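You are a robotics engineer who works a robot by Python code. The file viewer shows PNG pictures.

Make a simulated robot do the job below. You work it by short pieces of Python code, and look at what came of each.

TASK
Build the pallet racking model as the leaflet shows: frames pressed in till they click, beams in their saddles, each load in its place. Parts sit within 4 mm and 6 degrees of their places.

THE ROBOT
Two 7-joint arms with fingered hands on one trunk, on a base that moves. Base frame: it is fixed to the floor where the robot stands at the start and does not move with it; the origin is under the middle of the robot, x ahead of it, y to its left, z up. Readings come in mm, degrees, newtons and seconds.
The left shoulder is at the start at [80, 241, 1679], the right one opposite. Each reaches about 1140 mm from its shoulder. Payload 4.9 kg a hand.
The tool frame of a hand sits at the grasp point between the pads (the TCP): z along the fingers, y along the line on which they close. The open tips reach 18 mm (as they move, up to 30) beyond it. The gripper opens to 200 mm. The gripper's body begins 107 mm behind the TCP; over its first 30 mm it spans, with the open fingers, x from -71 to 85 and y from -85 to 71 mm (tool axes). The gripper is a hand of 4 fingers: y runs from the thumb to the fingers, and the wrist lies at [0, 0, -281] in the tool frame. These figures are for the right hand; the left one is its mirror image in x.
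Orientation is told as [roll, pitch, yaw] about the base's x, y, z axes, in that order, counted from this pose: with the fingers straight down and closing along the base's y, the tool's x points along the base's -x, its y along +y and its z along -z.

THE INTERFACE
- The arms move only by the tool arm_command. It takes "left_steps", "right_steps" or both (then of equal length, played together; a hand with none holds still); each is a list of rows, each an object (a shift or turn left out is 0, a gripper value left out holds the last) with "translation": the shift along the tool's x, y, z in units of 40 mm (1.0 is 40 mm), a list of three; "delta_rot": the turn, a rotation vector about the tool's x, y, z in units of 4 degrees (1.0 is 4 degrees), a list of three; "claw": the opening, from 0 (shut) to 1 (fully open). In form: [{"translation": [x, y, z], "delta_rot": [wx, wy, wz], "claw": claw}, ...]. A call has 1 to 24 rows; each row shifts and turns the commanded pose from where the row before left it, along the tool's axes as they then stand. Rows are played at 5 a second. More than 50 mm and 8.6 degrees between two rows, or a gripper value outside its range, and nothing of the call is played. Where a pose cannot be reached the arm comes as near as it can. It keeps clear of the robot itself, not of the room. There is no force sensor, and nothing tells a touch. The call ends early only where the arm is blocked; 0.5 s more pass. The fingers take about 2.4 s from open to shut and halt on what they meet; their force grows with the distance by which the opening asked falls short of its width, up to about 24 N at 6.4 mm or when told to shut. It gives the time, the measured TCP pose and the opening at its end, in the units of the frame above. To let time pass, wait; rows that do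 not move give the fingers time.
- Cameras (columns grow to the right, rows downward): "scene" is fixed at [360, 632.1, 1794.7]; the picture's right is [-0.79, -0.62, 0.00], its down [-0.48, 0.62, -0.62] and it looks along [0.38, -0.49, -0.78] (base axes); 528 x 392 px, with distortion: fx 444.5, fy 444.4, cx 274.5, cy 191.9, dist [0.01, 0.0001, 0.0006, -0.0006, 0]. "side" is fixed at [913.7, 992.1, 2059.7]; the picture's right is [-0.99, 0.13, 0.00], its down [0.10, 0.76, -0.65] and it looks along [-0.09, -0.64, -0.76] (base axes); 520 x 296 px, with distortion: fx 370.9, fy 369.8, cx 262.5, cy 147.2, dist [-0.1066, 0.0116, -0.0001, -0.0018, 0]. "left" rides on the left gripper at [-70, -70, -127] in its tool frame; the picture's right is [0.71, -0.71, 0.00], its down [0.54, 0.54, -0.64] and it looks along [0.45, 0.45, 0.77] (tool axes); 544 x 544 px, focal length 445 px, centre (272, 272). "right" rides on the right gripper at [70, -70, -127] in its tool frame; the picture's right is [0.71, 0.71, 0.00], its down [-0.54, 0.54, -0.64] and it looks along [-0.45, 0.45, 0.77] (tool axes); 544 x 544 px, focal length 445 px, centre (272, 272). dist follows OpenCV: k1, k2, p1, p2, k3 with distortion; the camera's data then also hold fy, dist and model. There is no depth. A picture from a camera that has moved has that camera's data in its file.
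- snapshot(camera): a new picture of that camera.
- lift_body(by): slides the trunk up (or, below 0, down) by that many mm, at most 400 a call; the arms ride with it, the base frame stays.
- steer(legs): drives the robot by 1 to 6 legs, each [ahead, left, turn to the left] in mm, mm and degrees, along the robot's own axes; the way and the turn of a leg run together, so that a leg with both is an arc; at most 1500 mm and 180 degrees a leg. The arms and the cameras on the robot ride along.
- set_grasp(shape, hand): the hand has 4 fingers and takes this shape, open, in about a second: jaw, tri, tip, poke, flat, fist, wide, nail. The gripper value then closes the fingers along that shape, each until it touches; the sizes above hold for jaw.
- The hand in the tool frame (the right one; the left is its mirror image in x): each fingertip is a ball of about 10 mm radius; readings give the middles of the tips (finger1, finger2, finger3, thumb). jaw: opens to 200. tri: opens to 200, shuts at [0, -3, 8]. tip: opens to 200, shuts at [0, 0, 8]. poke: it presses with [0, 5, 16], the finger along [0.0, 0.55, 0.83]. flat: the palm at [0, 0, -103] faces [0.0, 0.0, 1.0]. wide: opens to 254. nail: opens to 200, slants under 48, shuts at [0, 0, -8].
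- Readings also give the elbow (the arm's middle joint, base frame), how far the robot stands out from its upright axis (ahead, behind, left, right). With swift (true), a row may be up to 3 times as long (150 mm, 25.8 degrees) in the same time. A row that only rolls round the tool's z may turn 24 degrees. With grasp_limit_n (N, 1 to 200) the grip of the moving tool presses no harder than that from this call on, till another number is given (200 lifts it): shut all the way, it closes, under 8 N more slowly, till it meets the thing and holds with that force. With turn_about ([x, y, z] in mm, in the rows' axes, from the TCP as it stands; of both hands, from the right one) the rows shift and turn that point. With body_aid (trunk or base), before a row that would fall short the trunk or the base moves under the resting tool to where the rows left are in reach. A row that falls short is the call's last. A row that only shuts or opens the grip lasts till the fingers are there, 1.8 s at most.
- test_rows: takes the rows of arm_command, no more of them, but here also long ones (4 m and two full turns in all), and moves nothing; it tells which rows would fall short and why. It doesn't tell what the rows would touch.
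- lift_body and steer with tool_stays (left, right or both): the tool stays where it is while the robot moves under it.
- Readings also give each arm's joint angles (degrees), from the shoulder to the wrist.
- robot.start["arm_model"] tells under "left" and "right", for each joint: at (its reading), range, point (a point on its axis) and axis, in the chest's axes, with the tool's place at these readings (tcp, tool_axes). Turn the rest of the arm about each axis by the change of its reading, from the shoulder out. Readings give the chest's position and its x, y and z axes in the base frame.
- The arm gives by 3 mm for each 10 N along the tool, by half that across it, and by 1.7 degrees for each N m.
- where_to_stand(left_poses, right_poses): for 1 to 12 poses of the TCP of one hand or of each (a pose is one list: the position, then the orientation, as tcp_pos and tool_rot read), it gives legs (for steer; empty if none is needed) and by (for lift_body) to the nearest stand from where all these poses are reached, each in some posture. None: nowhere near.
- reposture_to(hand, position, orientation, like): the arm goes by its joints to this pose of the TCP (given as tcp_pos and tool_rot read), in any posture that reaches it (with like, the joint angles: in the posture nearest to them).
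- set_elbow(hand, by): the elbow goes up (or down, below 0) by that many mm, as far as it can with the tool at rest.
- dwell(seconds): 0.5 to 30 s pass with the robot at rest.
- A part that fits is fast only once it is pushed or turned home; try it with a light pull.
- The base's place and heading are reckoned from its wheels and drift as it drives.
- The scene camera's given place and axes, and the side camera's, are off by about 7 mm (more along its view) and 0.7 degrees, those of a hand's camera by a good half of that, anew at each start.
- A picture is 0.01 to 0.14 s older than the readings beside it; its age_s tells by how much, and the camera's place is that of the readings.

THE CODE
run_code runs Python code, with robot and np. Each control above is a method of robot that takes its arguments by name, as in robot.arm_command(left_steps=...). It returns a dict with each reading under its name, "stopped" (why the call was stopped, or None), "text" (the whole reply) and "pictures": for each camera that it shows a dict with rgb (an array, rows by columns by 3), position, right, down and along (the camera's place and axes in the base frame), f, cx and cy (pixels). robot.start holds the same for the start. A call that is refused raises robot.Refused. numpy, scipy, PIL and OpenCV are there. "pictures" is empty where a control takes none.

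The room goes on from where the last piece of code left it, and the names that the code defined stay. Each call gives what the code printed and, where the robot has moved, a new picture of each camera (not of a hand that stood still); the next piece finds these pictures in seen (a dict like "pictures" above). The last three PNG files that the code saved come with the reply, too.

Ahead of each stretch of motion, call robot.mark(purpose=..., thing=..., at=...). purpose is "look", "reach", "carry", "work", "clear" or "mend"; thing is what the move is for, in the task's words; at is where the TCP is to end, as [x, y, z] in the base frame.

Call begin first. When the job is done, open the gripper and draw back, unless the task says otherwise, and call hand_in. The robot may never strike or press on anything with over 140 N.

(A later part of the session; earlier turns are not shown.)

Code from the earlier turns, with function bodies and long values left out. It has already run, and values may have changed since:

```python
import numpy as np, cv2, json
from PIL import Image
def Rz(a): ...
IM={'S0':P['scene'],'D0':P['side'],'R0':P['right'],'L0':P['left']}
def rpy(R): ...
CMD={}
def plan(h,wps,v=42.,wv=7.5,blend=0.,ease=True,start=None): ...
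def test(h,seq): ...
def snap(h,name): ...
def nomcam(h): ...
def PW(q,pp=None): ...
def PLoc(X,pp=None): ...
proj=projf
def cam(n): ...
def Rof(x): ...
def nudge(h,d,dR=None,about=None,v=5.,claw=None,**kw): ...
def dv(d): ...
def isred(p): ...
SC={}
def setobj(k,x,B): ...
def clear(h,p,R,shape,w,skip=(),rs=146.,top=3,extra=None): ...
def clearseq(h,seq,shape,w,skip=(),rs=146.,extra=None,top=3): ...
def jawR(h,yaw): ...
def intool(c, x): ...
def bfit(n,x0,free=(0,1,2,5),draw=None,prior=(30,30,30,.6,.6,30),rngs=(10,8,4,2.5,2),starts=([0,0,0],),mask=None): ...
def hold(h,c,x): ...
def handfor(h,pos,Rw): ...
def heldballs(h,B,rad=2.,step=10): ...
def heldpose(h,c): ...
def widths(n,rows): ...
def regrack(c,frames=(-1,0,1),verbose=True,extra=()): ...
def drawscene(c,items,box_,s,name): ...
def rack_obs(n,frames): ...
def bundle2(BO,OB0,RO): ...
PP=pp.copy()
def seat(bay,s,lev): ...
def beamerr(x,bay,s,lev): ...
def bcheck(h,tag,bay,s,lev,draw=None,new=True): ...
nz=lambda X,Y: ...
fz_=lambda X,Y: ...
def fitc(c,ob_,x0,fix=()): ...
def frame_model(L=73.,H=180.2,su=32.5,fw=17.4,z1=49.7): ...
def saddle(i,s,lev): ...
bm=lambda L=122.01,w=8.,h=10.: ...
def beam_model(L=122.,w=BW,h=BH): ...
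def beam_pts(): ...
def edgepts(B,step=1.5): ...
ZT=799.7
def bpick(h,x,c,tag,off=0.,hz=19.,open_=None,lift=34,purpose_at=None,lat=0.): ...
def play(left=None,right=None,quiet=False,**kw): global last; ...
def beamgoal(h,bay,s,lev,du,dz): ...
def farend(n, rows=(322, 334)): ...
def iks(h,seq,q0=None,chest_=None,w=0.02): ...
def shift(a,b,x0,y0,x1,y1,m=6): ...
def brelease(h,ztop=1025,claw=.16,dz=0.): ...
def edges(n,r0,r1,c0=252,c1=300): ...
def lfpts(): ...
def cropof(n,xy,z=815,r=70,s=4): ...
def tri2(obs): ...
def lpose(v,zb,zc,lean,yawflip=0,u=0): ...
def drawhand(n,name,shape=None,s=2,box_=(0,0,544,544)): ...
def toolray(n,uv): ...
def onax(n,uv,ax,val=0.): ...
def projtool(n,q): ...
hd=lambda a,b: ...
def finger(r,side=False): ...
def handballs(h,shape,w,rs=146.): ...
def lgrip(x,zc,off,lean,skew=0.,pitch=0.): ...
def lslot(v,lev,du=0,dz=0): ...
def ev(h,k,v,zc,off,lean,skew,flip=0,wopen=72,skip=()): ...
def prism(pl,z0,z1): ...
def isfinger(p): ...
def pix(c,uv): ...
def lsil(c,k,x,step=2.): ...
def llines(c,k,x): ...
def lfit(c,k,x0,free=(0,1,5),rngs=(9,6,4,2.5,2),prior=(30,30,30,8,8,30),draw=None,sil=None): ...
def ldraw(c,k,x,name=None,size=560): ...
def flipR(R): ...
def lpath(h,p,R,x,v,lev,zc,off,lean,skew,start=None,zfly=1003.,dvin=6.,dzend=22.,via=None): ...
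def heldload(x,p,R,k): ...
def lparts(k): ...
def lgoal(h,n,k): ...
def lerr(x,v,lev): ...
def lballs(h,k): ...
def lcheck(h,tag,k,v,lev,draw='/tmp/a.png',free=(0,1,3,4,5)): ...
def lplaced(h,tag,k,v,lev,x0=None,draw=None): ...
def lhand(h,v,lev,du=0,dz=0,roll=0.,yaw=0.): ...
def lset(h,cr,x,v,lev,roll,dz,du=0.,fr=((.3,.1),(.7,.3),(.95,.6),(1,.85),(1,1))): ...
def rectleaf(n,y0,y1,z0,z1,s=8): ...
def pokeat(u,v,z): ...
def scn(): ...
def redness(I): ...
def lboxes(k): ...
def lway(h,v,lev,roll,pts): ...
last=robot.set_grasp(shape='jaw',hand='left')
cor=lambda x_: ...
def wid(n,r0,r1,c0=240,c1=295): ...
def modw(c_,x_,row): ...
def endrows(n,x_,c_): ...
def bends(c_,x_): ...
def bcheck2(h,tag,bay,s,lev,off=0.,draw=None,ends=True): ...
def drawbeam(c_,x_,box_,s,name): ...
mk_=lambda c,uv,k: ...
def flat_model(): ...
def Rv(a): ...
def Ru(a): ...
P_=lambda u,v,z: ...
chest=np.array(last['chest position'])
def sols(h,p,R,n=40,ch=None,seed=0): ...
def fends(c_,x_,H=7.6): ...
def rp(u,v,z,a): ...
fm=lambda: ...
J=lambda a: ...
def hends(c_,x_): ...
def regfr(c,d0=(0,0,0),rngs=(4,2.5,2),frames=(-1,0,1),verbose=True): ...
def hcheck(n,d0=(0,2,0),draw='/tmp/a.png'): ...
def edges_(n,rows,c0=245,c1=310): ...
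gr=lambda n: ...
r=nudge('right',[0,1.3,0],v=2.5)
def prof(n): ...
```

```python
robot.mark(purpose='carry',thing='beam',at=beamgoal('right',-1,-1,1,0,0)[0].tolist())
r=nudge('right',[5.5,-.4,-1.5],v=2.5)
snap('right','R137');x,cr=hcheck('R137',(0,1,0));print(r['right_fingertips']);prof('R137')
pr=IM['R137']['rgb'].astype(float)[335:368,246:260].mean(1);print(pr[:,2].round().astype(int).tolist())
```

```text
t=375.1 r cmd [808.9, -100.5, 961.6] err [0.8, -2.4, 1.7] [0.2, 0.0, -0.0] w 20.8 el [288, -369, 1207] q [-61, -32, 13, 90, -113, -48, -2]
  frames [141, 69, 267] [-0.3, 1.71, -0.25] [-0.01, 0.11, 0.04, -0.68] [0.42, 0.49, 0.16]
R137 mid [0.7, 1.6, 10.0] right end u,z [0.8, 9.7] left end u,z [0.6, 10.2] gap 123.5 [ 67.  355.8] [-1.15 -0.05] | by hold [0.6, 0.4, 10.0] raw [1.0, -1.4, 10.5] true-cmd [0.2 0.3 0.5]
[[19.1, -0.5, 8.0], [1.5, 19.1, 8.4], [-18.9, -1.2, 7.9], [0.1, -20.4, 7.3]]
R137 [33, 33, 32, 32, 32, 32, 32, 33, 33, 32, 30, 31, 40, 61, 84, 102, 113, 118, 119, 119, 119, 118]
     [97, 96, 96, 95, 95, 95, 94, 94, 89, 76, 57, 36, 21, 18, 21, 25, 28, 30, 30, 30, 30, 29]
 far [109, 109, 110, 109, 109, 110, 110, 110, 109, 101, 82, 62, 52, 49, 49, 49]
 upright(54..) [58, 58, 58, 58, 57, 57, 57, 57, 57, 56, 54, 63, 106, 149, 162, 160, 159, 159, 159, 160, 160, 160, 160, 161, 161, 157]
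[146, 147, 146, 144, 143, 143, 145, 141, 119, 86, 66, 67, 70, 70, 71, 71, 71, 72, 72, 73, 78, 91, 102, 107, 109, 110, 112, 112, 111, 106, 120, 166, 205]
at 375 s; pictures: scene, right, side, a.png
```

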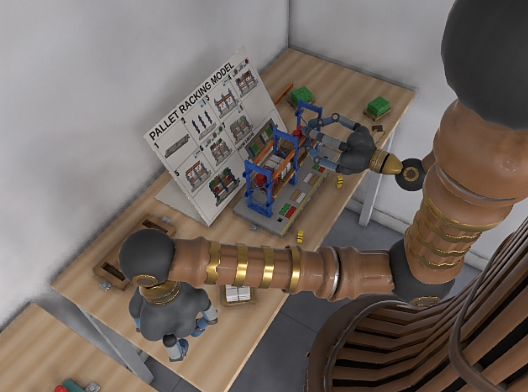

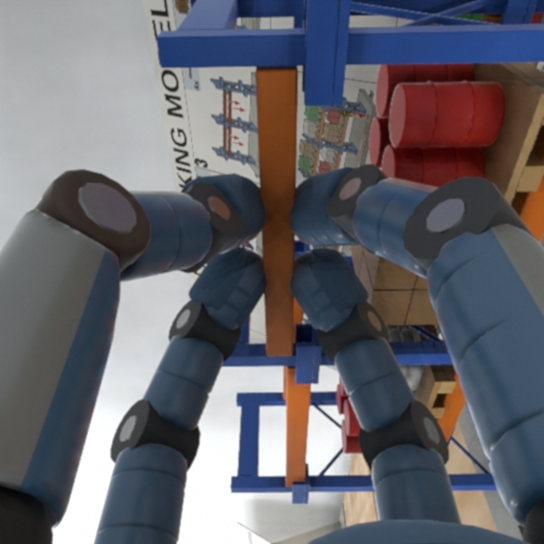

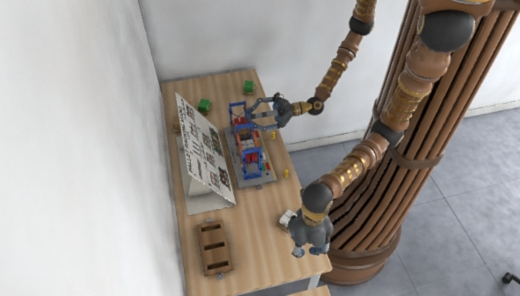

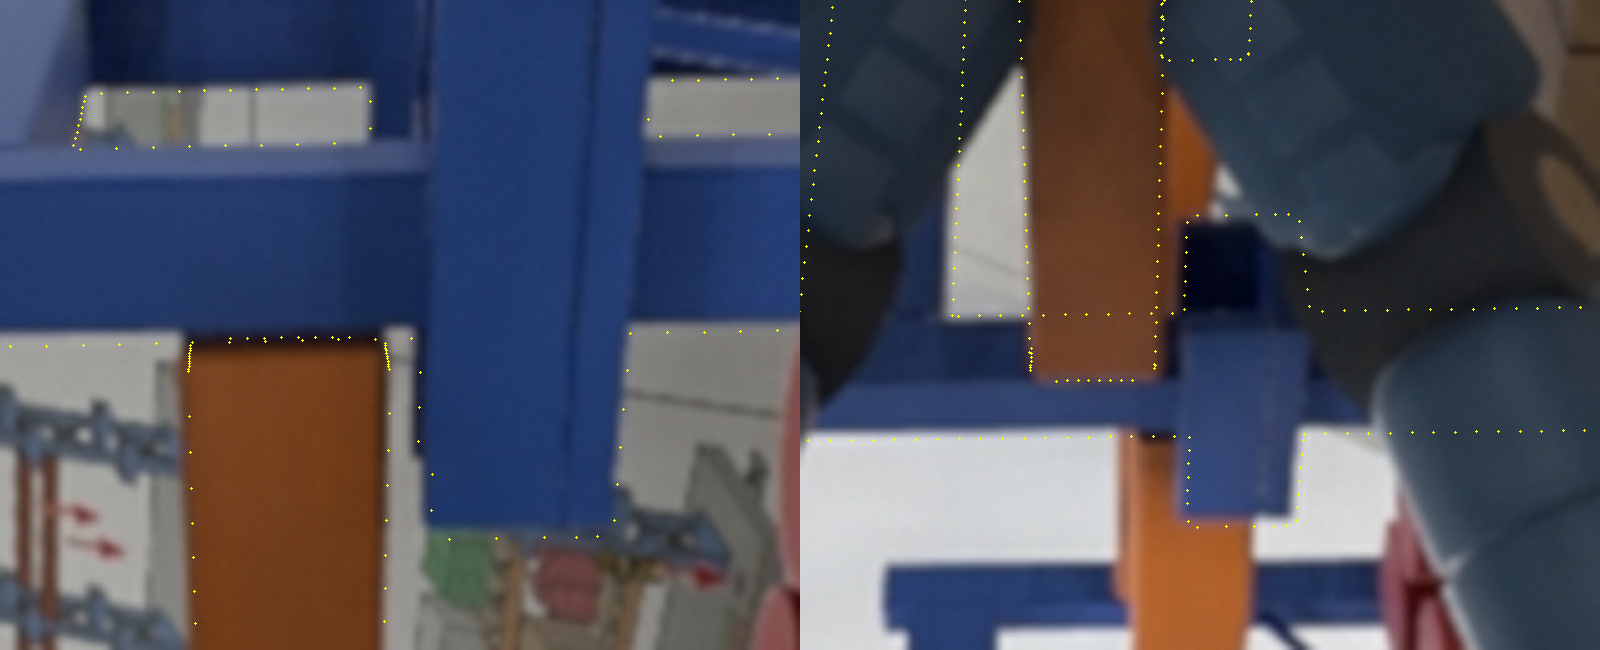

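```python
r=nudge('right',[0,0,-5.2],v=2.6)
snap('right','R138');x,cr=hcheck('R138',(0,1.5,0));print(r['right_fingertips']);print(edges_('R137',(74,100,160,330,343)));print(edges_('R138',(74,100,160,330,343)))
```

```text
t=376.0 r cmd [808.9, -100.5, 956.4] err [0.8, -0.6, 0.4] [0.3, -0.1, 0.0] w 20.7 el [296, -369, 1206] q [-62, -31, 13, 89, -114, -49, -1]
  frames [198, 103, 258] [-1.47, 0.84, -0.17] [-0.09, -0.2, -0.11, -0.62] [0.51, 0.41, 0.18]
R138 mid [-0.2, 1.4, 5.3] right end u,z [-0.3, 5.0] left end u,z [-0.1, 5.5] gap 123.5 [ 67.2 356.9] [-1.02  0.67] | by hold [0.5, 0.4, 5.3] raw [1.7, -0.2, 5.2] true-cmd [0.  0.3 0.9]
[[19.1, -0.5, 8.0], [0.4, 19.0, 8.3], [-19.4, -1.3, 7.9], [0.1, -20.4, 7.3]]
[[255.83, 296.29, 40.47], [257.01, 295.96, 38.95], [259.23, 294.73, 35.5], [247.66, 296.55, 48.89], [265.11, 293.07, 27.96]]
[[262.71, 286.29, 23.58], [261.91, 286.84, 24.93], [261.96, 297.24, 35.28], [300.57, 287.94, -12.63], [258.1, 285.65, 27.55]]
at 376 s; pictures: scene, right, side, a.png
```

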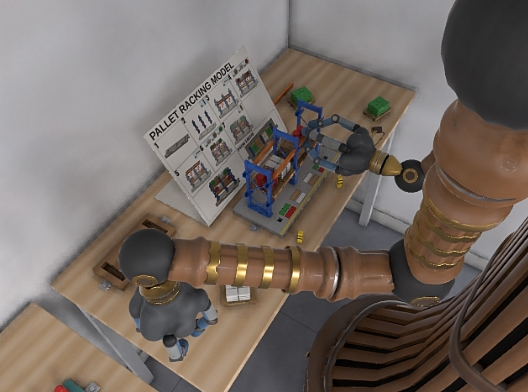

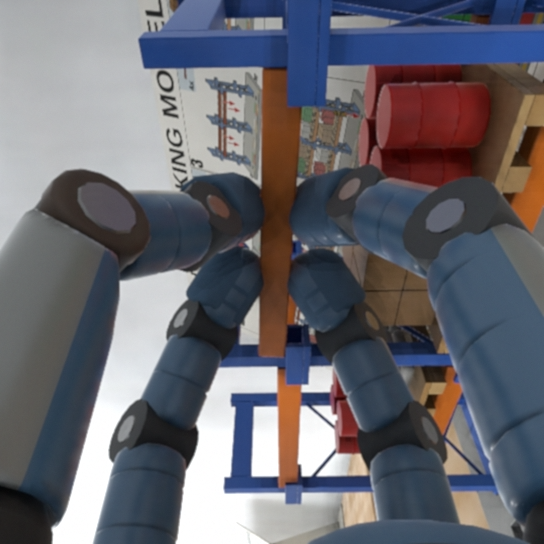

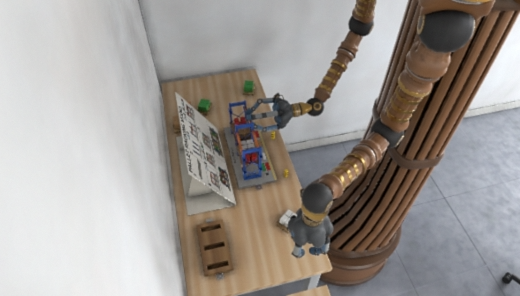

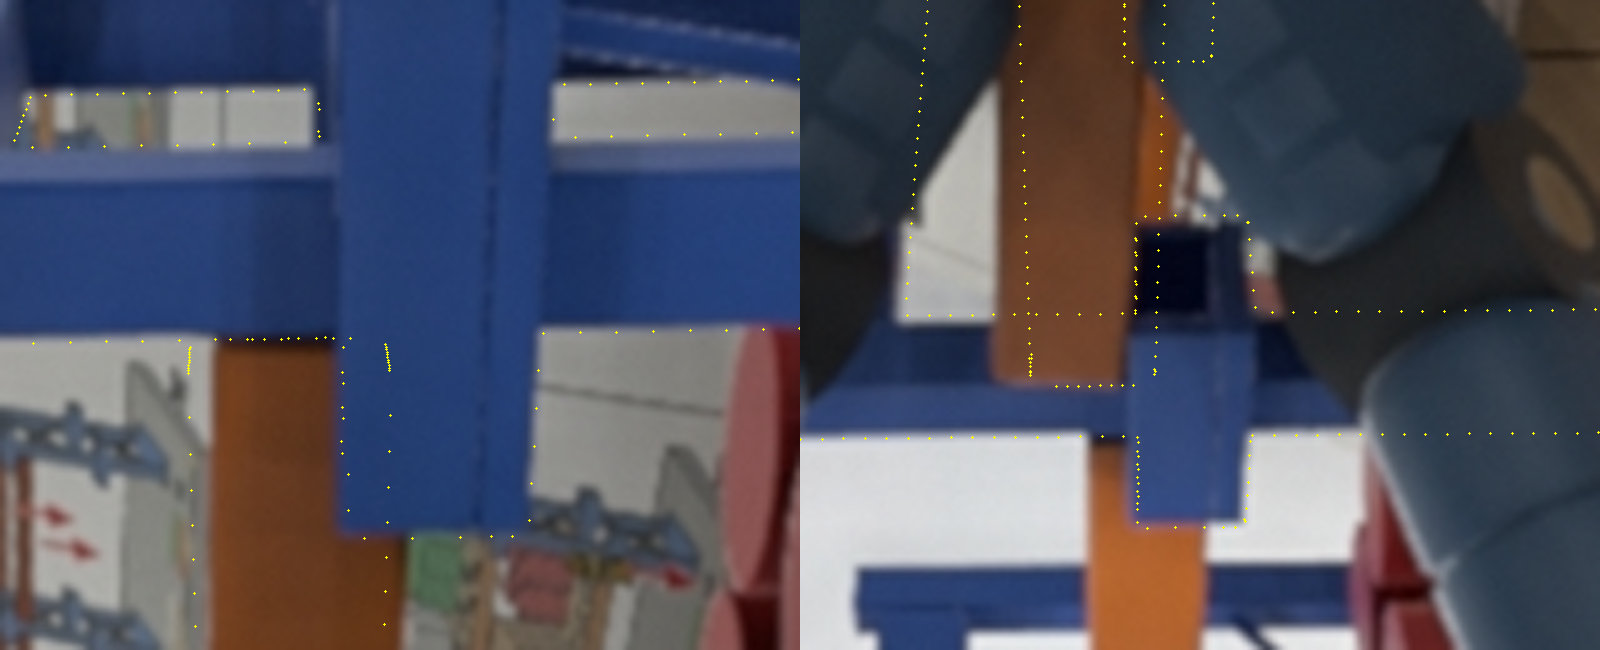

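```python
h='right';p,R=CMD[h];ne=P_(-32.5,-127,143)
def mv(p,R,d,ru=0,rz=0,about=None):
    M=Rz(rz)@Ru(ru);a=p if about is None else about
    return (a+M@(p-a)+dv(d),M@R,None)
robot.mark(purpose='mend',thing='beam',at=(p+dv([1,0,-4])).tolist())
r=play(right=[mv(p,R,[0,0,.3],1.3,0,ne),mv(p,R,[.4,0,.3],1.3,-.4,ne),mv(p,R,[.4,0,.3],1.3,-.4,ne),mv(p,R,[.4,0,0],.6,-.4,ne),mv(p,R,[.4,0,-.8],-.15,-.4,ne)])
snap('right','R139');x,cr=hcheck('R139',(0,1.2,0));print(r['right_fingertips']);print(edges_('R139',(115,135,160)))
```

```text
t=377.4 r cmd [809.7, -100.3, 955.4] err [0.7, -0.5, -0.0] [0.2, -0.2, -0.0] w 20.7 el [293, -368, 1204] q [-61, -31, 13, 89, -114, -49, -1]
  frames [194, 76, 270] [-0.96, 1.22, 1.08] [-0.02, 0.1, -0.04, -0.71] [0.51, 0.44, 0.14]
R139 mid [0.4, 0.9, 4.0] right end u,z [-0.1, 4.0] left end u,z [0.8, 4.0] gap 123.5 [ 67.2 357. ] [-0.99  0.74] | by hold [1.1, -0.1, 4.0] raw [2.0, -1.2, 3.2] true-cmd [-0.1 -0.2  0.7]
[[19.1, -0.5, 8.0], [0.4, 19.0, 8.3], [-18.4, -1.6, 8.5], [0.1, -20.4, 7.3]]
[[257.88, 296.07, 38.2], [258.34, 295.5, 37.16], [259.86, 295.06, 35.2]]
at 377 s; pictures: scene, side, a.png
```

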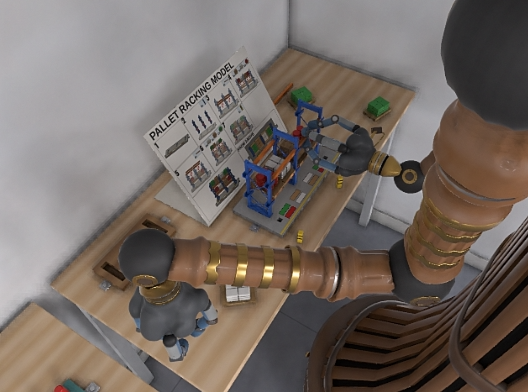

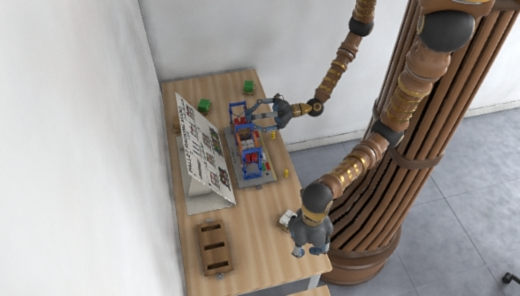

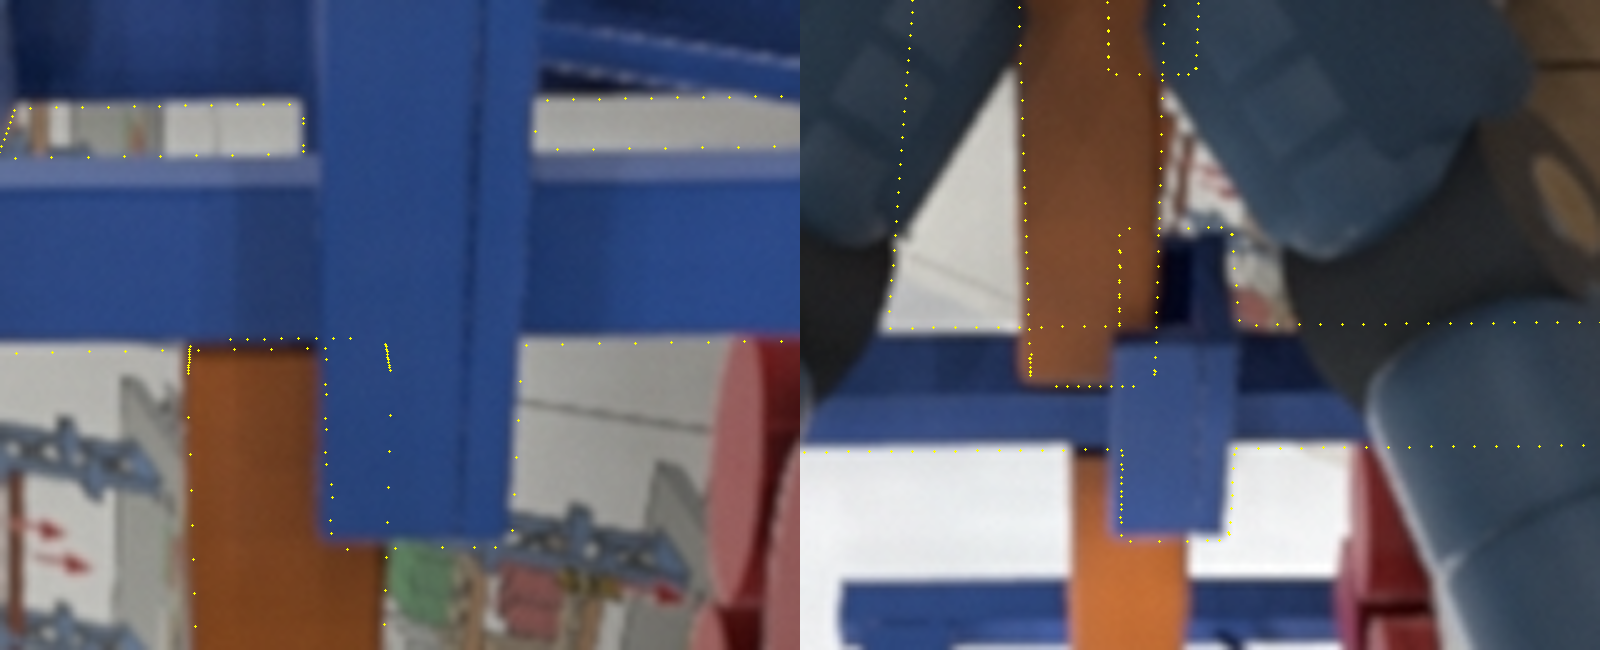

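```python
h='right'
r=nudge('right',[-.3,0,-3.9],v=2);p,R=CMD[h]
print(clear(h,p+[0,0,.7],R,'jaw',35))
snap('right','R140')
robot.mark(purpose='clear',thing='beam',at=(p+dv([-45,0,3])).tolist())
r=play(right=[(p,R,.17),(p,R,None)],grasp_limit_n=200);print(r['right_fingertips'])
if r['right_grip_width']>29:
    r=play(right=[(p+dv(d),R,None) for d in([-4,0,0],[-13,0,0],[-27,0,1],[-45,0,4])])
snap('right','R141')
Image.fromarray(np.hstack([cv2.resize(IM[n]['rgb'][0:544,170:380],None,fx=2.2,fy=2.2,interpolation=cv2.INTER_CUBIC) for n in('R140','R141') if n in IM])).save('/tmp/a.png')
```

```text
t=378.7 r cmd [809.4, -100.4, 951.5] err [-0.5, -1.3, 0.2] [0.2, -0.2, -0.0] w 20.7 el [296, -364, 1202] q [-62, -31, 13, 88, -114, -49, -1]
[(4.5, 'bR0', 'f[0, 1]2'), (6.6, 'rR0', 'f[1, 0]2'), (17.9, 'frame0', 'f[0, 1]2')]
 t=380.1 r cmd [809.4, -100.4, 951.5] err [-1.3, -0.8, -1.0] [0.3, -0.1, 0.0] w 33.3 el [295, -364, 1205] q [-62, -31, 13, 88, -114, -49, -1]
[[28.0, -0.5, 8.1], [0.4, 25.7, 8.7], [-27.4, 0.6, 8.4], [-0.3, -27.1, 8.4]]
 t=381.5 r cmd [764.7, -105.6, 955.5] err [-0.2, -1.1, -0.8] [0.3, -0.1, -0.2] w 33.3 el [272, -382, 1218] q [-60, -34, 8, 91, -114, -53, -1]
at 381 s; pictures: scene, right, side, a.png
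```

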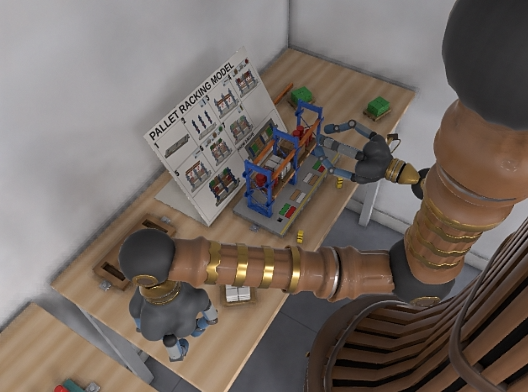

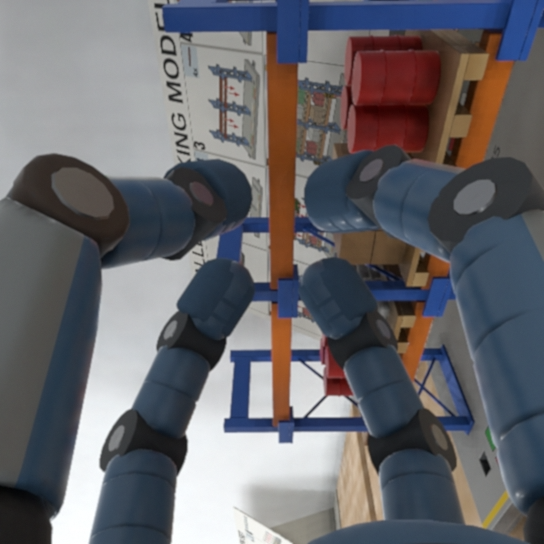

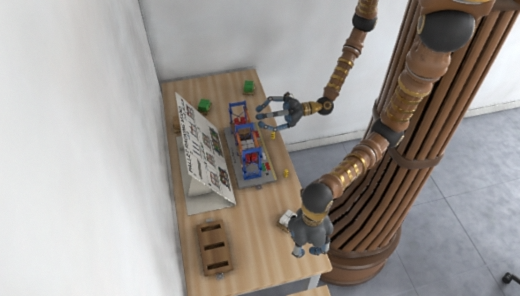

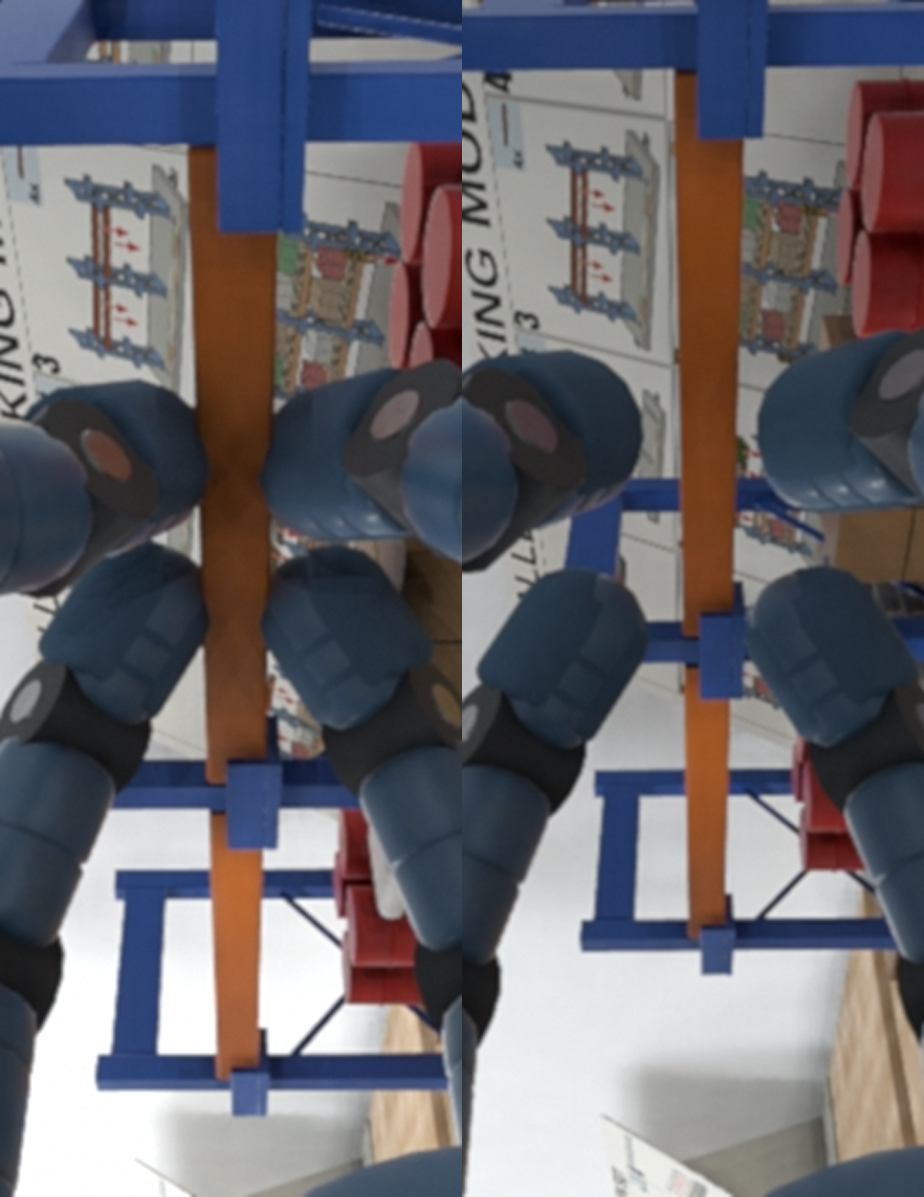

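```python
h='right';m,yaw,gap=seat(-1,-1,1);setobj('beamRF1',np.r_[m,0,0,yaw],beam_model())
xb=SC['B8'][0];R1=jawR('right',xb[5]+90);print(PLoc(xb[:3]).round(1),rpy(R1))
for z in(0,20,47): print(z,clear(h,np.r_[xb[:2],ZT+18.5+z],R1,'jaw',33,skip=('B8','table'),top=4))
wps=[(P_(-100,-130,180),Rv(-72)@R1),(P_(-50,-255,200),Rv(-40)@R1),(P_(90,-330,185),Rv(-10)@R1),(np.r_[xb[:2],ZT+66+100],R1)]
sq=plan(h,wps,v=[34,44,44,40],wv=8,blend=1.2);print(len(sq),clearseq(h,sq,'jaw',33,top=4));print(test(h,sq))
print(last['chest position'],chest)
```

```text
[ 205.  -327.7  -14.3] [ 0.          0.         51.08744197]
0 [(2.5, 'g2', 'f[0, 1]2'), (7.9, 'b2', 'f[-1, 0]1'), (65.0, 'wall', 'wrist'), (88.9, 'leaflet', 'palm')]
20 [(10.6, 'g2', 'f[0, 1]2'), (17.5, 'b2', 'f[-1, 0]1'), (65.0, 'wall', 'wrist'), (88.5, 'leaflet', 'palm')]
47 [(20.1, 'g2', 'f[0, 1]2'), (33.7, 'b2', 'f[-1, 0]2'), (65.0, 'wall', 'wrist'), (88.5, 'leaflet', 'palm')]
15 [(30.6, 'frame-1', 'f[-1, 0]2', 3), (34.7, 'beamRF1', 'f[0, 1]2', 0), (45.5, 'frame0', 'f[0, 1]2', 0), (46.6, 'bR0', 'f[0, 1]2', 0)]
right hand would fall short: row 12, 13, 14, 15 (row 12: joint 1 at its end (1 is at the shoulder); short by 36.0 mm and 4.0 degrees; another posture of the arm reaches the last pose; with body_aid the robot looks for a place from which the rows are in reach)
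right fingertips at the last pose, as now bent (base frame): [[1068.0, -356.0, 958.0], [1065.0, -318.0, 957.0], [1102.0, -314.0, 958.0], [1106.0, -352.0, 958.0]]
[303.6, 48.6, 1609.7] [ 306.    47.1 1608.3]
at 381 s; pictures: scene, side
```

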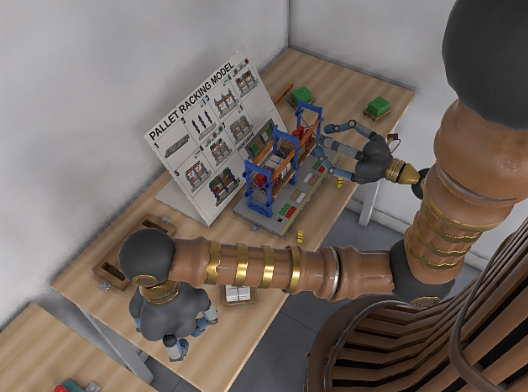

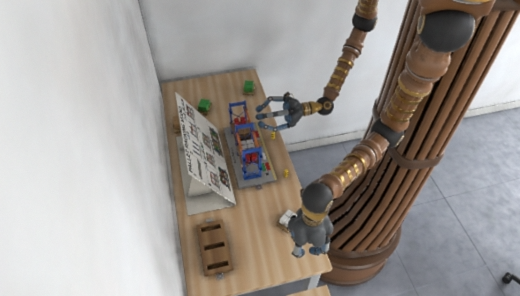

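```python
end=(np.r_[xb[:2],ZT+66+100],R1);R1b=jawR('right',xb[5]-90)
J=lambda a:jawR('right',PP[3]+90+a)
cands={
'a':[(P_(-90,-60,195),Rv(-70)@R1),(P_(-50,-60,232),Rv(-35)@R1),(P_(0,-120,235),Rv(-5)@R1),(P_(100,-290,215),R1),end],
'b':[(P_(-90,-30,195),Rv(-70)@R1),(P_(-50,0,232),Rv(-35)@R1),(P_(0,-40,235),R1),(P_(100,-290,215),R1),end],
'c':[(P_(-80,-70,200),Rv(-75)@R1),(P_(-10,-130,235),Rv(-50)@R1),(P_(100,-270,215),Rv(-20)@R1),end],
'd':[(P_(-80,-70,200),Rv(-75)@J(-10)),(P_(-30,-120,235),Rv(-45)@J(-50)),(P_(60,-250,225),Rv(-15)@J(-115)),(end[0],R1b)],
'e':[(P_(-80,-70,200),Rv(-75)@J(10)),(P_(-30,-120,235),Rv(-45)@J(50)),(P_(60,-250,225),Rv(-15)@J(115)),(end[0],R1b)],
}
for k,w_ in cands.items():
    s_=plan(h,w_,v=44,wv=8.2,blend=1.);t=test(h,s_[::2]+s_[-1:] if len(s_)>24 else s_);print(k,len(s_),t.split('\n')[0][:230])
for R_ in(R1,R1b):
    S_=sols('right',end[0],R_,40);seen_=[]
    for q,el in sorted(S_,key=lambda a:a[0][0]):
        if all(np.abs(q-s).max()>22 for s in seen_): seen_.append(q);print(q.round(),el.round())
    print()
```

```text
a 19 every row is in reach
b 21 every row is in reach
c 13 right hand would fall short: row 10, 11, 12, 13 (row 10: joint 1 at its end (1 is at the shoulder); short by 20.0 mm and 3.0 degrees; another posture of the arm reaches the last pose; with body_aid the robot looks for a place from
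d 27 every row is in reach
e 26 right hand would fall short: row 8, 9, 10, 11, 12, 13, 14 (row 8: joint 1, 2, 7 at its end (1 is at the shoulder); short by 12.0 mm and 5.0 degrees; another posture of the arm reaches the last pose; with body_aid the robot looks f
[-18.  59.  87.  53. 117.  74.   0.] [ 757. -118. 1379.]
[-13.  74. 121.  53.  85.  57.  -4.] [ 801. -131. 1470.]
[-12.  45.  54.  53. 145.  86.  10.] [ 715. -159. 1312.]
[ -5.  84. 145.  53.  55.  44.   2.] [ 820. -181. 1527.]
[  -5.   41.   35.   53.  -22.  -89. -163.] [ 698. -192. 1292.]
[ -2.  40.  29.  53. 162.  90.  18.] [ 694. -202. 1288.]
[  18.   38.  -14.   53.    8.  -91. -148.] [ 675. -279. 1282.]
[  25.   40.  -29.   53. -162.   90.   37.] [ 673. -308. 1288.]
[  27.   84. -145.   53.  125.  -44. -127.] [ 781. -377. 1526.]
[  32.   80. -133.   53.  -70.   50.   57.] [ 765. -399. 1502.]
[  36.   74. -119.   53.   94.  -57. -121.] [ 743. -417. 1467.]
[  37.   48.  -62.   53. -139.   83.   48.] [ 679. -371. 1325.]
[  38.   51.  -70.   53.   48.  -81. -130.] [ 683. -385. 1339.]

[-18.  63.  97.  53. -72. -69.  -2.] [ 771. -114. 1405.]
[-16.  51.  71.  53. -49. -81.   5.] [ 735. -133. 1341.]
[ -12.   45.   54.   53.  144.   85. -170.] [ 715. -158. 1313.]
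[ -9.  43.  45.  53. -29. -87.  13.] [ 706. -174. 1302.]
[  -2.   40.   29.   53.  162.   90. -162.] [ 694. -202. 1288.]
[  1.  39.  21.  53. -13. -90.  21.] [ 689. -217. 1284.]
[ 19.  38. -16.  53.  10. -91.  33.] [ 675. -284. 1282.]
[  25.   40.  -29.   53. -162.   90. -143.] [ 673. -308. 1288.]
[  34.   78. -128.   53.  -76.   53. -122.] [ 756. -407. 1489.]
[ 37.  49. -65.  53.  44. -83.  49.] [ 681. -377. 1330.]
[  39.   67. -104.   53. -102.   66. -121.] [ 720. -422. 1424.]
at 381 s; pictures: scene, side
```

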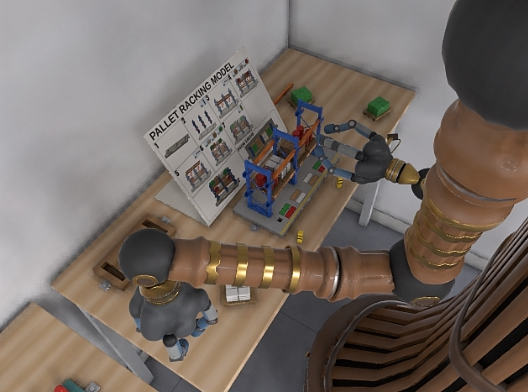

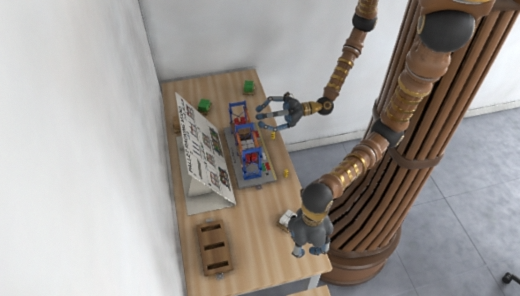

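```python
sq=plan(h,cands['a'],v=[36,42,44,44,40],wv=8.2,blend=1.);print(len(sq),clearseq(h,sq,'jaw',33,top=4));t=test(h,sq);print(t[:100])
if t.startswith('every'):
    robot.mark(purpose='reach',thing='beam',at=[float(xb[0]),float(xb[1]),ZT+18.5])
    r=play(right=sq)
    snap('right','R142')
```

```text
20 [(32.5, 'frame-1', 'f[1, 0]2', 10), (33.6, 'beamRF1', 'f[0, 1]2', 0), (40.2, 'frame0', 'f[0, 1]2', 0), (46.3, 'bR0', 'f[0, 1]2', 0)]
every row is in reach
right fingertips at the last pose, as now bent (base frame): [[1068.0, -356.0,
 t=386.4 r cmd [1084.8, -334.6, 965.7] err [0.5, 0.1, 1.2] [0.4, 0.0, -0.2] w 33.3 el [708, -164, 1305] q [-11, 44, 49, 55, -31, -88, -169]
at 386 s; pictures: scene, right, side
```

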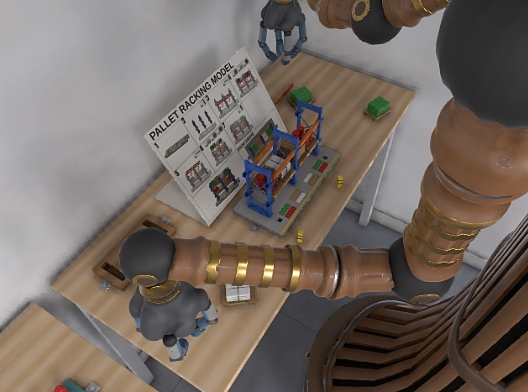

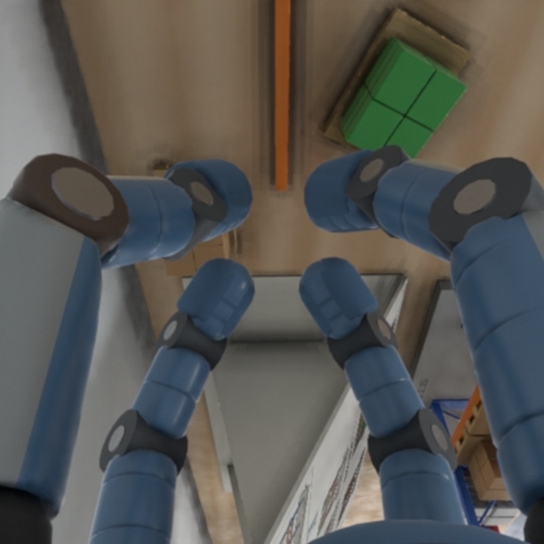

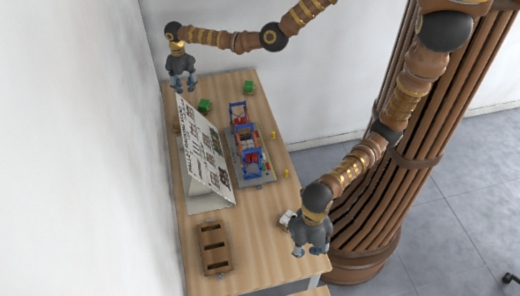

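```python
c=cam('R142')
x,info,_=bfit(c,SC['B8'][0],free=(0,1,5));print(x.round(1),info,PLoc(x[:3]).round(1))
xg,info=lfit(c,'g2',SC['g2'][0],draw='/tmp/a.png');print(xg.round(1),info,SC['g2'][0])
I=cv2.resize(c['rgb'],None,fx=2,fy=2,interpolation=cv2.INTER_CUBIC).copy()
def dots(I,c,Q,col,s=2):
    for p_ in proj(c,np.array(Q,float)):
        if np.isfinite(p_).all() and abs(p_).max()<2000: cv2.circle(I,tuple(np.round((p_+.5)*s-.5).astype(int)),2,col,-1)
dots(I,c,PW([[330,v,-14.3] for v in range(-420,100,10)]),(255,255,0))
dots(I,c,PW([[95+.577*(z+12),-177,z] for z in range(-12,250,10)]),(0,255,255))
dots(I,c,PW([[u,-177,-13] for u in range(95,300,10)]),(0,255,255))
xb2,B=SC['b2'];dots(I,c,xb2[:3]+edgepts(B,8)[0]@Rof(xb2).T,(255,0,255))
Image.fromarray(I).save('/tmp/b.png')
```

```text
[1081.5 -334.4  799.7    0.     0.     6.3] score=130 n=[193] med=0.34px sig=[0.03, 0.11, 0.0, 0.0, 0.0, 0.05] [ 201.7 -327.1  -14.3]
[1012.8 -345.4  799.7    0.     0.    70. ] n=[150, 105] inl=214 med=0.56 [1011.1 -345.4  799.7    0.     0.    70. ]
at 386 s; pictures: a.png, b.png
```

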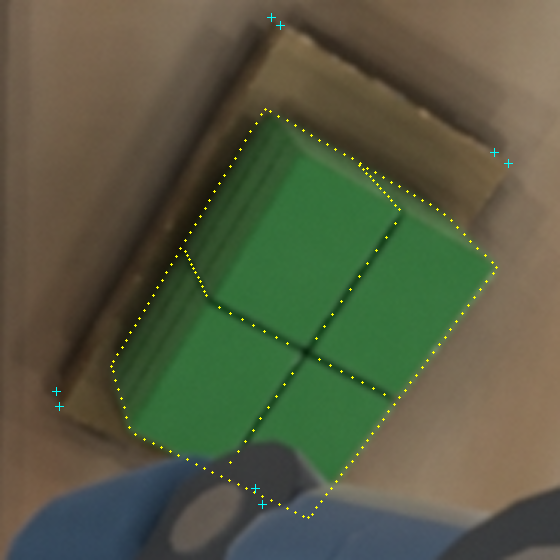

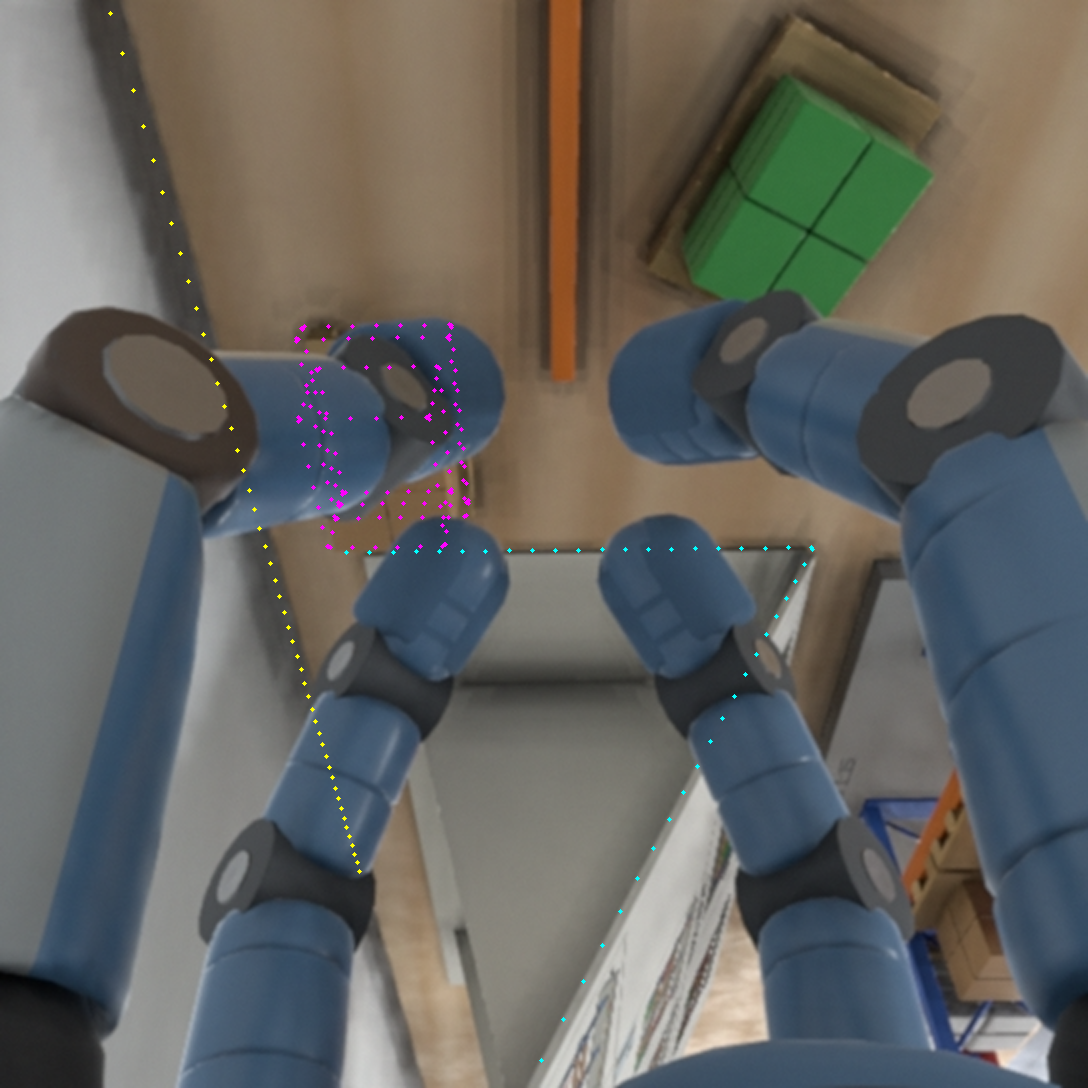

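```python
print(clear('left',CMD['left'][0]-[0,0,104],CMD['left'][1],'jaw',27),clear(h,CMD[h][0]-[0,0,100],CMD[h][1],'jaw',33))
r=robot.lift_body(by=-100);last=r;print(r['stopped'],r['right_tcp_pos'],r['left_tcp_pos'],r['chest position'],r['right_joint angles'])
for hh in('left','right'): CMD[hh][0]=CMD[hh][0]-[0,0,100]
chest=np.array(r['chest position'],float)
snap('right','R143');c=cam('R143')
x,info,_=bfit(c,x,free=(0,1,5));print(x.round(1),info,PLoc(x[:3]).round(1),intool(c,x))
x2,o=bends(c,x);print(x2.round(1),o)
xg,info=lfit(c,'g2',xg,draw='/tmp/a.png');print(xg.round(1),info)
```

```text
[(38.4, 'table', 'f[1, 0]2'), (100.6, 'w2', 'f[-1, 0]1'), (204.1, 'plate', 'f[-1, 0]0')] [(20.4, 'g2', 'f[0, 1]2'), (34.0, 'b2', 'f[-1, 0]2'), (40.3, 'B8', 'f[0, 1]2')]
None [1084.2, -334.7, 865.7] [699.0, 490.4, 856.5] [305.2, 51.1, 1508.6] [-11.0, 43.5, 49.9, 55.6, -31.6, -87.2, -169.2]
[1080.7 -334.8  799.7    0.     0.     6.3] score=135 n=[226] med=0.56px sig=[0.02, 0.04, 0.0, 0.0, 0.0, 0.03] [ 200.8 -327.5  -14.3] [3.8, 0.5, 65.8]
[1080.7 -334.7  799.7    0.     0.     6.3] [ 29.7 286. ]
[1011.7 -345.2  799.7    0.     0.    69.6] n=[96, 33] inl=102 med=0.43
at 388 s; pictures: scene, right, left, side, a.png
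```

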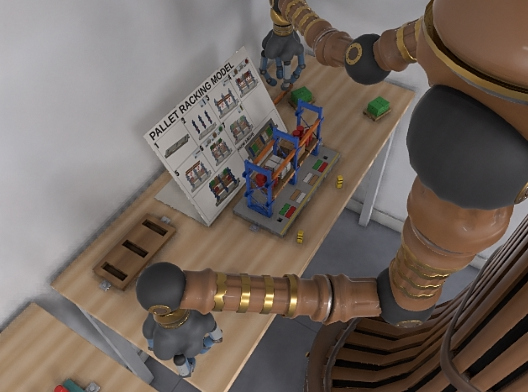

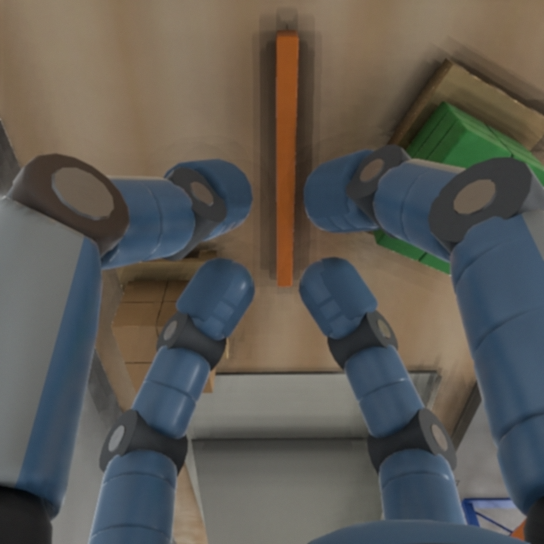

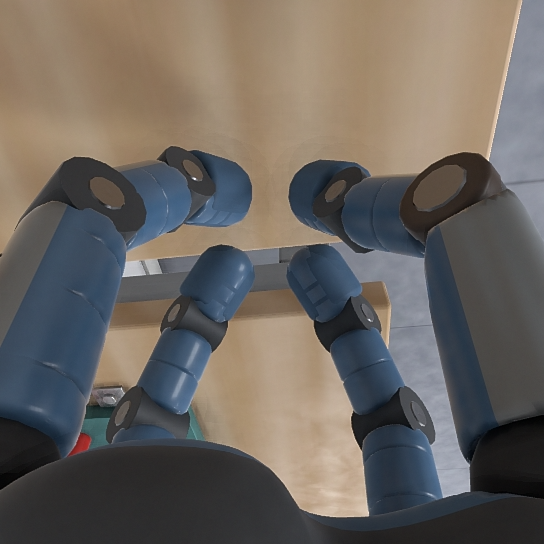

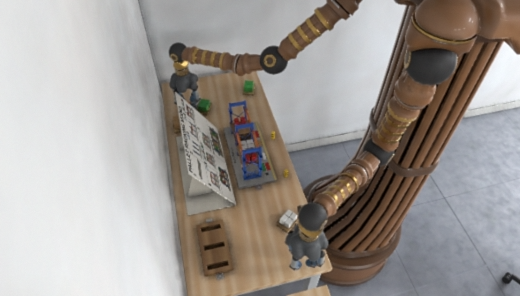

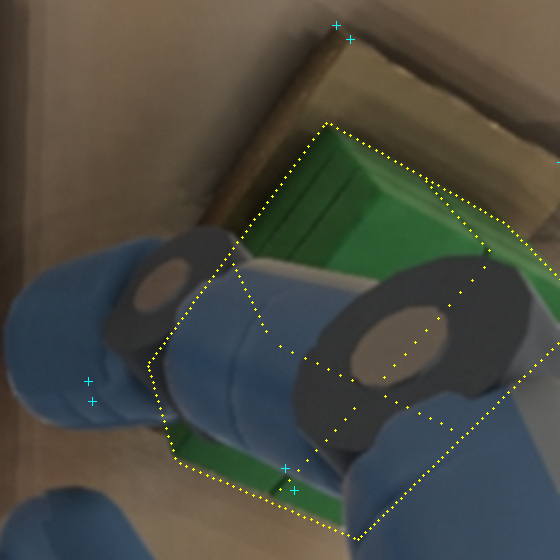

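```python
xB=x.copy();setobj('B8',xB,beam_model());setobj('g2',xg,SC['g2'][1])
I=cv2.resize(c['rgb'][200:460,60:320],None,fx=4,fy=4,interpolation=cv2.INTER_CUBIC).copy()
xb2,B=SC['b2']
for p_ in proj(c,xb2[:3]+edgepts(B,4)[0]@Rof(xb2).T): cv2.circle(I,tuple(np.round((p_-[60,200]+.5)*4-.5).astype(int)),1,(255,0,255),-1)
Image.fromarray(I).save('/tmp/a.png')
R1=jawR('right',xB[5]+90);Rp=jawR('right',PP[3]+90)
for off in(-25,-20,-15,-10,-5,0,5,10,15,20):
    p_=xB[:3]+Rof(xB)@[0,off,18.8]
    m=seat(-1,1,1)[0]+dv([0,off,18.8])
    print(off,[clear(h,p_,R1,'jaw',w_,skip=('B8','table'),top=2) for w_ in(27,)],clear(h,p_,R1,'jaw',14,skip=('B8','table'),top=1),'| rack',clear(h,m,Rp,'jaw',28,top=1))
```

```text
-25 [[(-6.4, 'g2', 'f[0, 1]1'), (30.7, 'b2', 'f[-1, 0]0')]] [(-1.8, 'g2', 'f[0, 1]1')] | rack [(-9.7, 'frame-1', 'f[1, 0]1')]
-20 [[(-6.9, 'g2', 'f[0, 1]1'), (26.4, 'b2', 'f[-1, 0]0')]] [(-3.3, 'g2', 'f[0, 1]1')] | rack [(-5.8, 'frame-1', 'f[1, 0]1')]
-15 [[(-3.7, 'g2', 'f[0, 1]1'), (22.3, 'b2', 'f[-1, 0]0')]] [(-2.7, 'g2', 'f[0, 1]1')] | rack [(-1.5, 'frame-1', 'f[1, 0]1')]
-10 [[(-1.1, 'g2', 'f[0, 1]1'), (18.4, 'b2', 'f[-1, 0]1')]] [(-0.1, 'g2', 'f[0, 1]1')] | rack [(3.1, 'frame-1', 'f[1, 0]1')]
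-5 [[(1.8, 'g2', 'f[0, 1]2'), (14.2, 'b2', 'f[-1, 0]1')]] [(3.0, 'g2', 'f[0, 1]1')] | rack [(7.4, 'frame-1', 'f[1, 0]1')]
0 [[(0.3, 'g2', 'f[0, 1]2'), (10.0, 'b2', 'f[-1, 0]1')]] [(4.6, 'g2', 'f[0, 1]2')] | rack [(11.9, 'frame-1', 'f[1, 0]1')]
5 [[(0.6, 'g2', 'f[0, 1]2'), (6.1, 'b2', 'f[-1, 0]1')]] [(4.1, 'g2', 'f[0, 1]2')] | rack [(8.0, 'frame0', 'f[0, 1]1')]
10 [[(2.5, 'b2', 'f[-1, 0]1'), (2.7, 'g2', 'f[0, 1]2')]] [(4.7, 'g2', 'f[0, 1]2')] | rack [(3.7, 'frame0', 'f[0, 1]1')]
15 [[(-0.3, 'b2', 'f[-1, 0]1'), (5.5, 'g2', 'f[0, 1]2')]] [(4.6, 'b2', 'f[-1, 0]1')] | rack [(-0.8, 'frame0', 'f[0, 1]1')]
20 [[(-1.6, 'b2', 'f[-1, 0]1'), (4.1, 'g2', 'f[1, 0]1')]] [(2.7, 'b2', 'f[-1, 0]1')] | rack [(-5.3, 'frame0', 'f[0, 1]1')]
at 388 s; pictures: a.png
```

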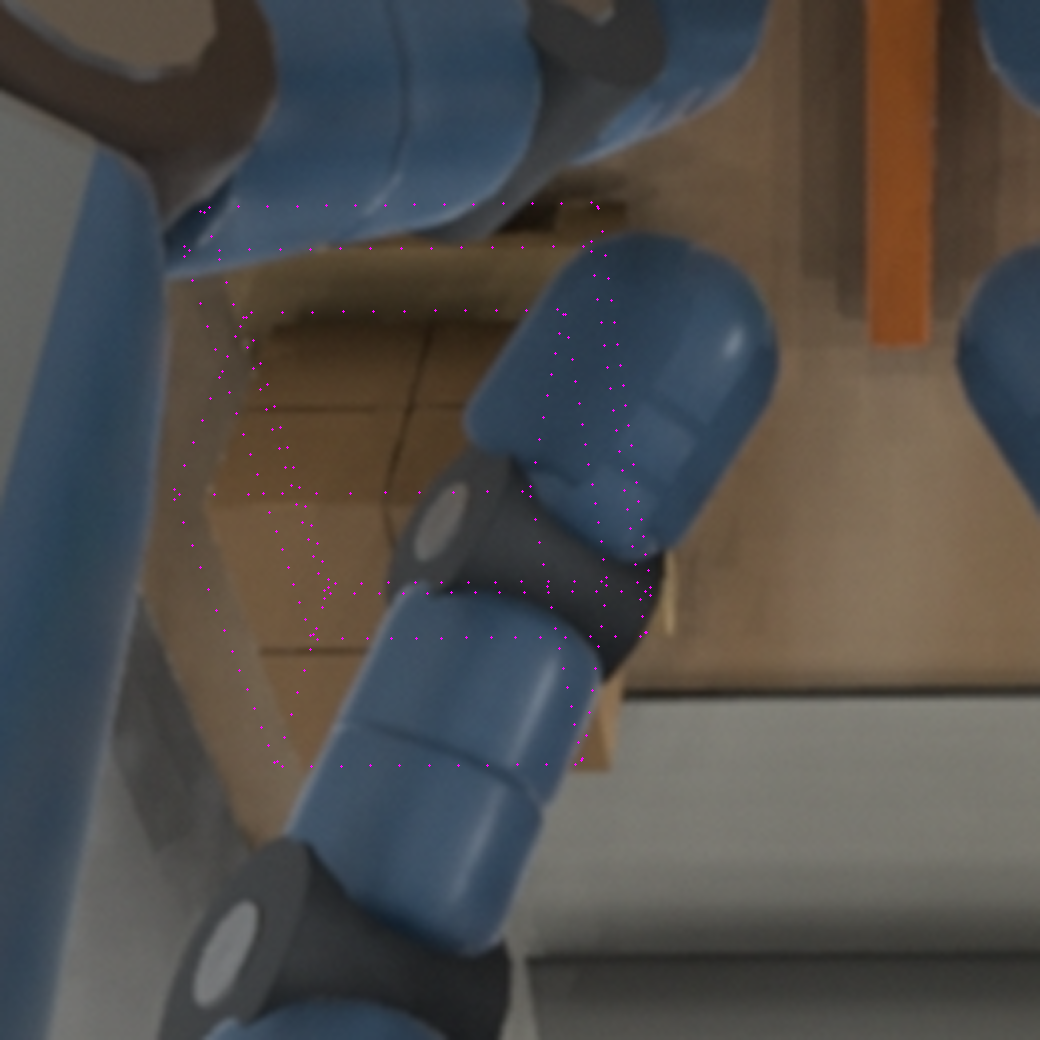

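```python
xb2=SC['b2'][0].copy();xb2[:3]+=dv([-3.5,.7,0]);setobj('b2',xb2,SC['b2'][1])
p,R=CMD[h];t=np.array(intool(c,xB));OFF=-4.5
hd_=np.degrees(np.arctan2(*(c['tR']@(-nomcam(h)[0]))[[1,0]]));dy=(xB[5]+90-hd_+90)%180-90;print(dy)
R=Rz(dy)@R;g=p+Rof(xB)@np.array([-t[0]+.4,-t[1]+OFF,18.2-t[2]])
sq=plan(h,[(g+[0,0,30],R,.135),(g+[0,0,12],R),(g,R)],v=[10,9,6],ease=False)+[(g,R,None)]
t_=test(h,sq);print(t_[:150])
if t_.startswith('every'):
    r=play(right=sq);snap('right','R144');c=cam('R144');print(r['right_fingertips'])
    x,info,_=bfit(c,xB,free=(0,5),mask=lambda c,uv,k:abs(beam_pts()[0][k,1]-OFF)>30,rngs=(5,2.5,2));x,o=bends(c,x);print(x.round(1),intool(c,x),o,info)
```

```text
0.5039452830873188
every row is in reach
right fingertips at the last pose, as now bent (base frame): [[1065.0, -361.0, 810.0], [1062.0, -324.0, 809.0], [1099.0, -319.0,
 t=389.7 r cmd [1082.0, -340.0, 818.1] err [-0.5, -1.0, 0.9] [-0.0, -0.2, 0.0] w 26.9 el [709, -180, 1203] q [-7, 43, 48, 47, -31, -81, -168]
[[23.2, -0.2, 8.0], [0.4, 22.4, 8.4], [-23.3, 0.4, 7.9], [0.4, -22.5, 8.1]]
[1080.7 -335.3  799.4    0.     0.     6.6] [0.6, -5.6, 20.0] [ 85.1 361.2] score=39 n=[95] med=0.94px sig=[0.04, 0.0, 0.0, 0.0, 0.0, 0.04]
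at 390 s; pictures: scene, right, side
```

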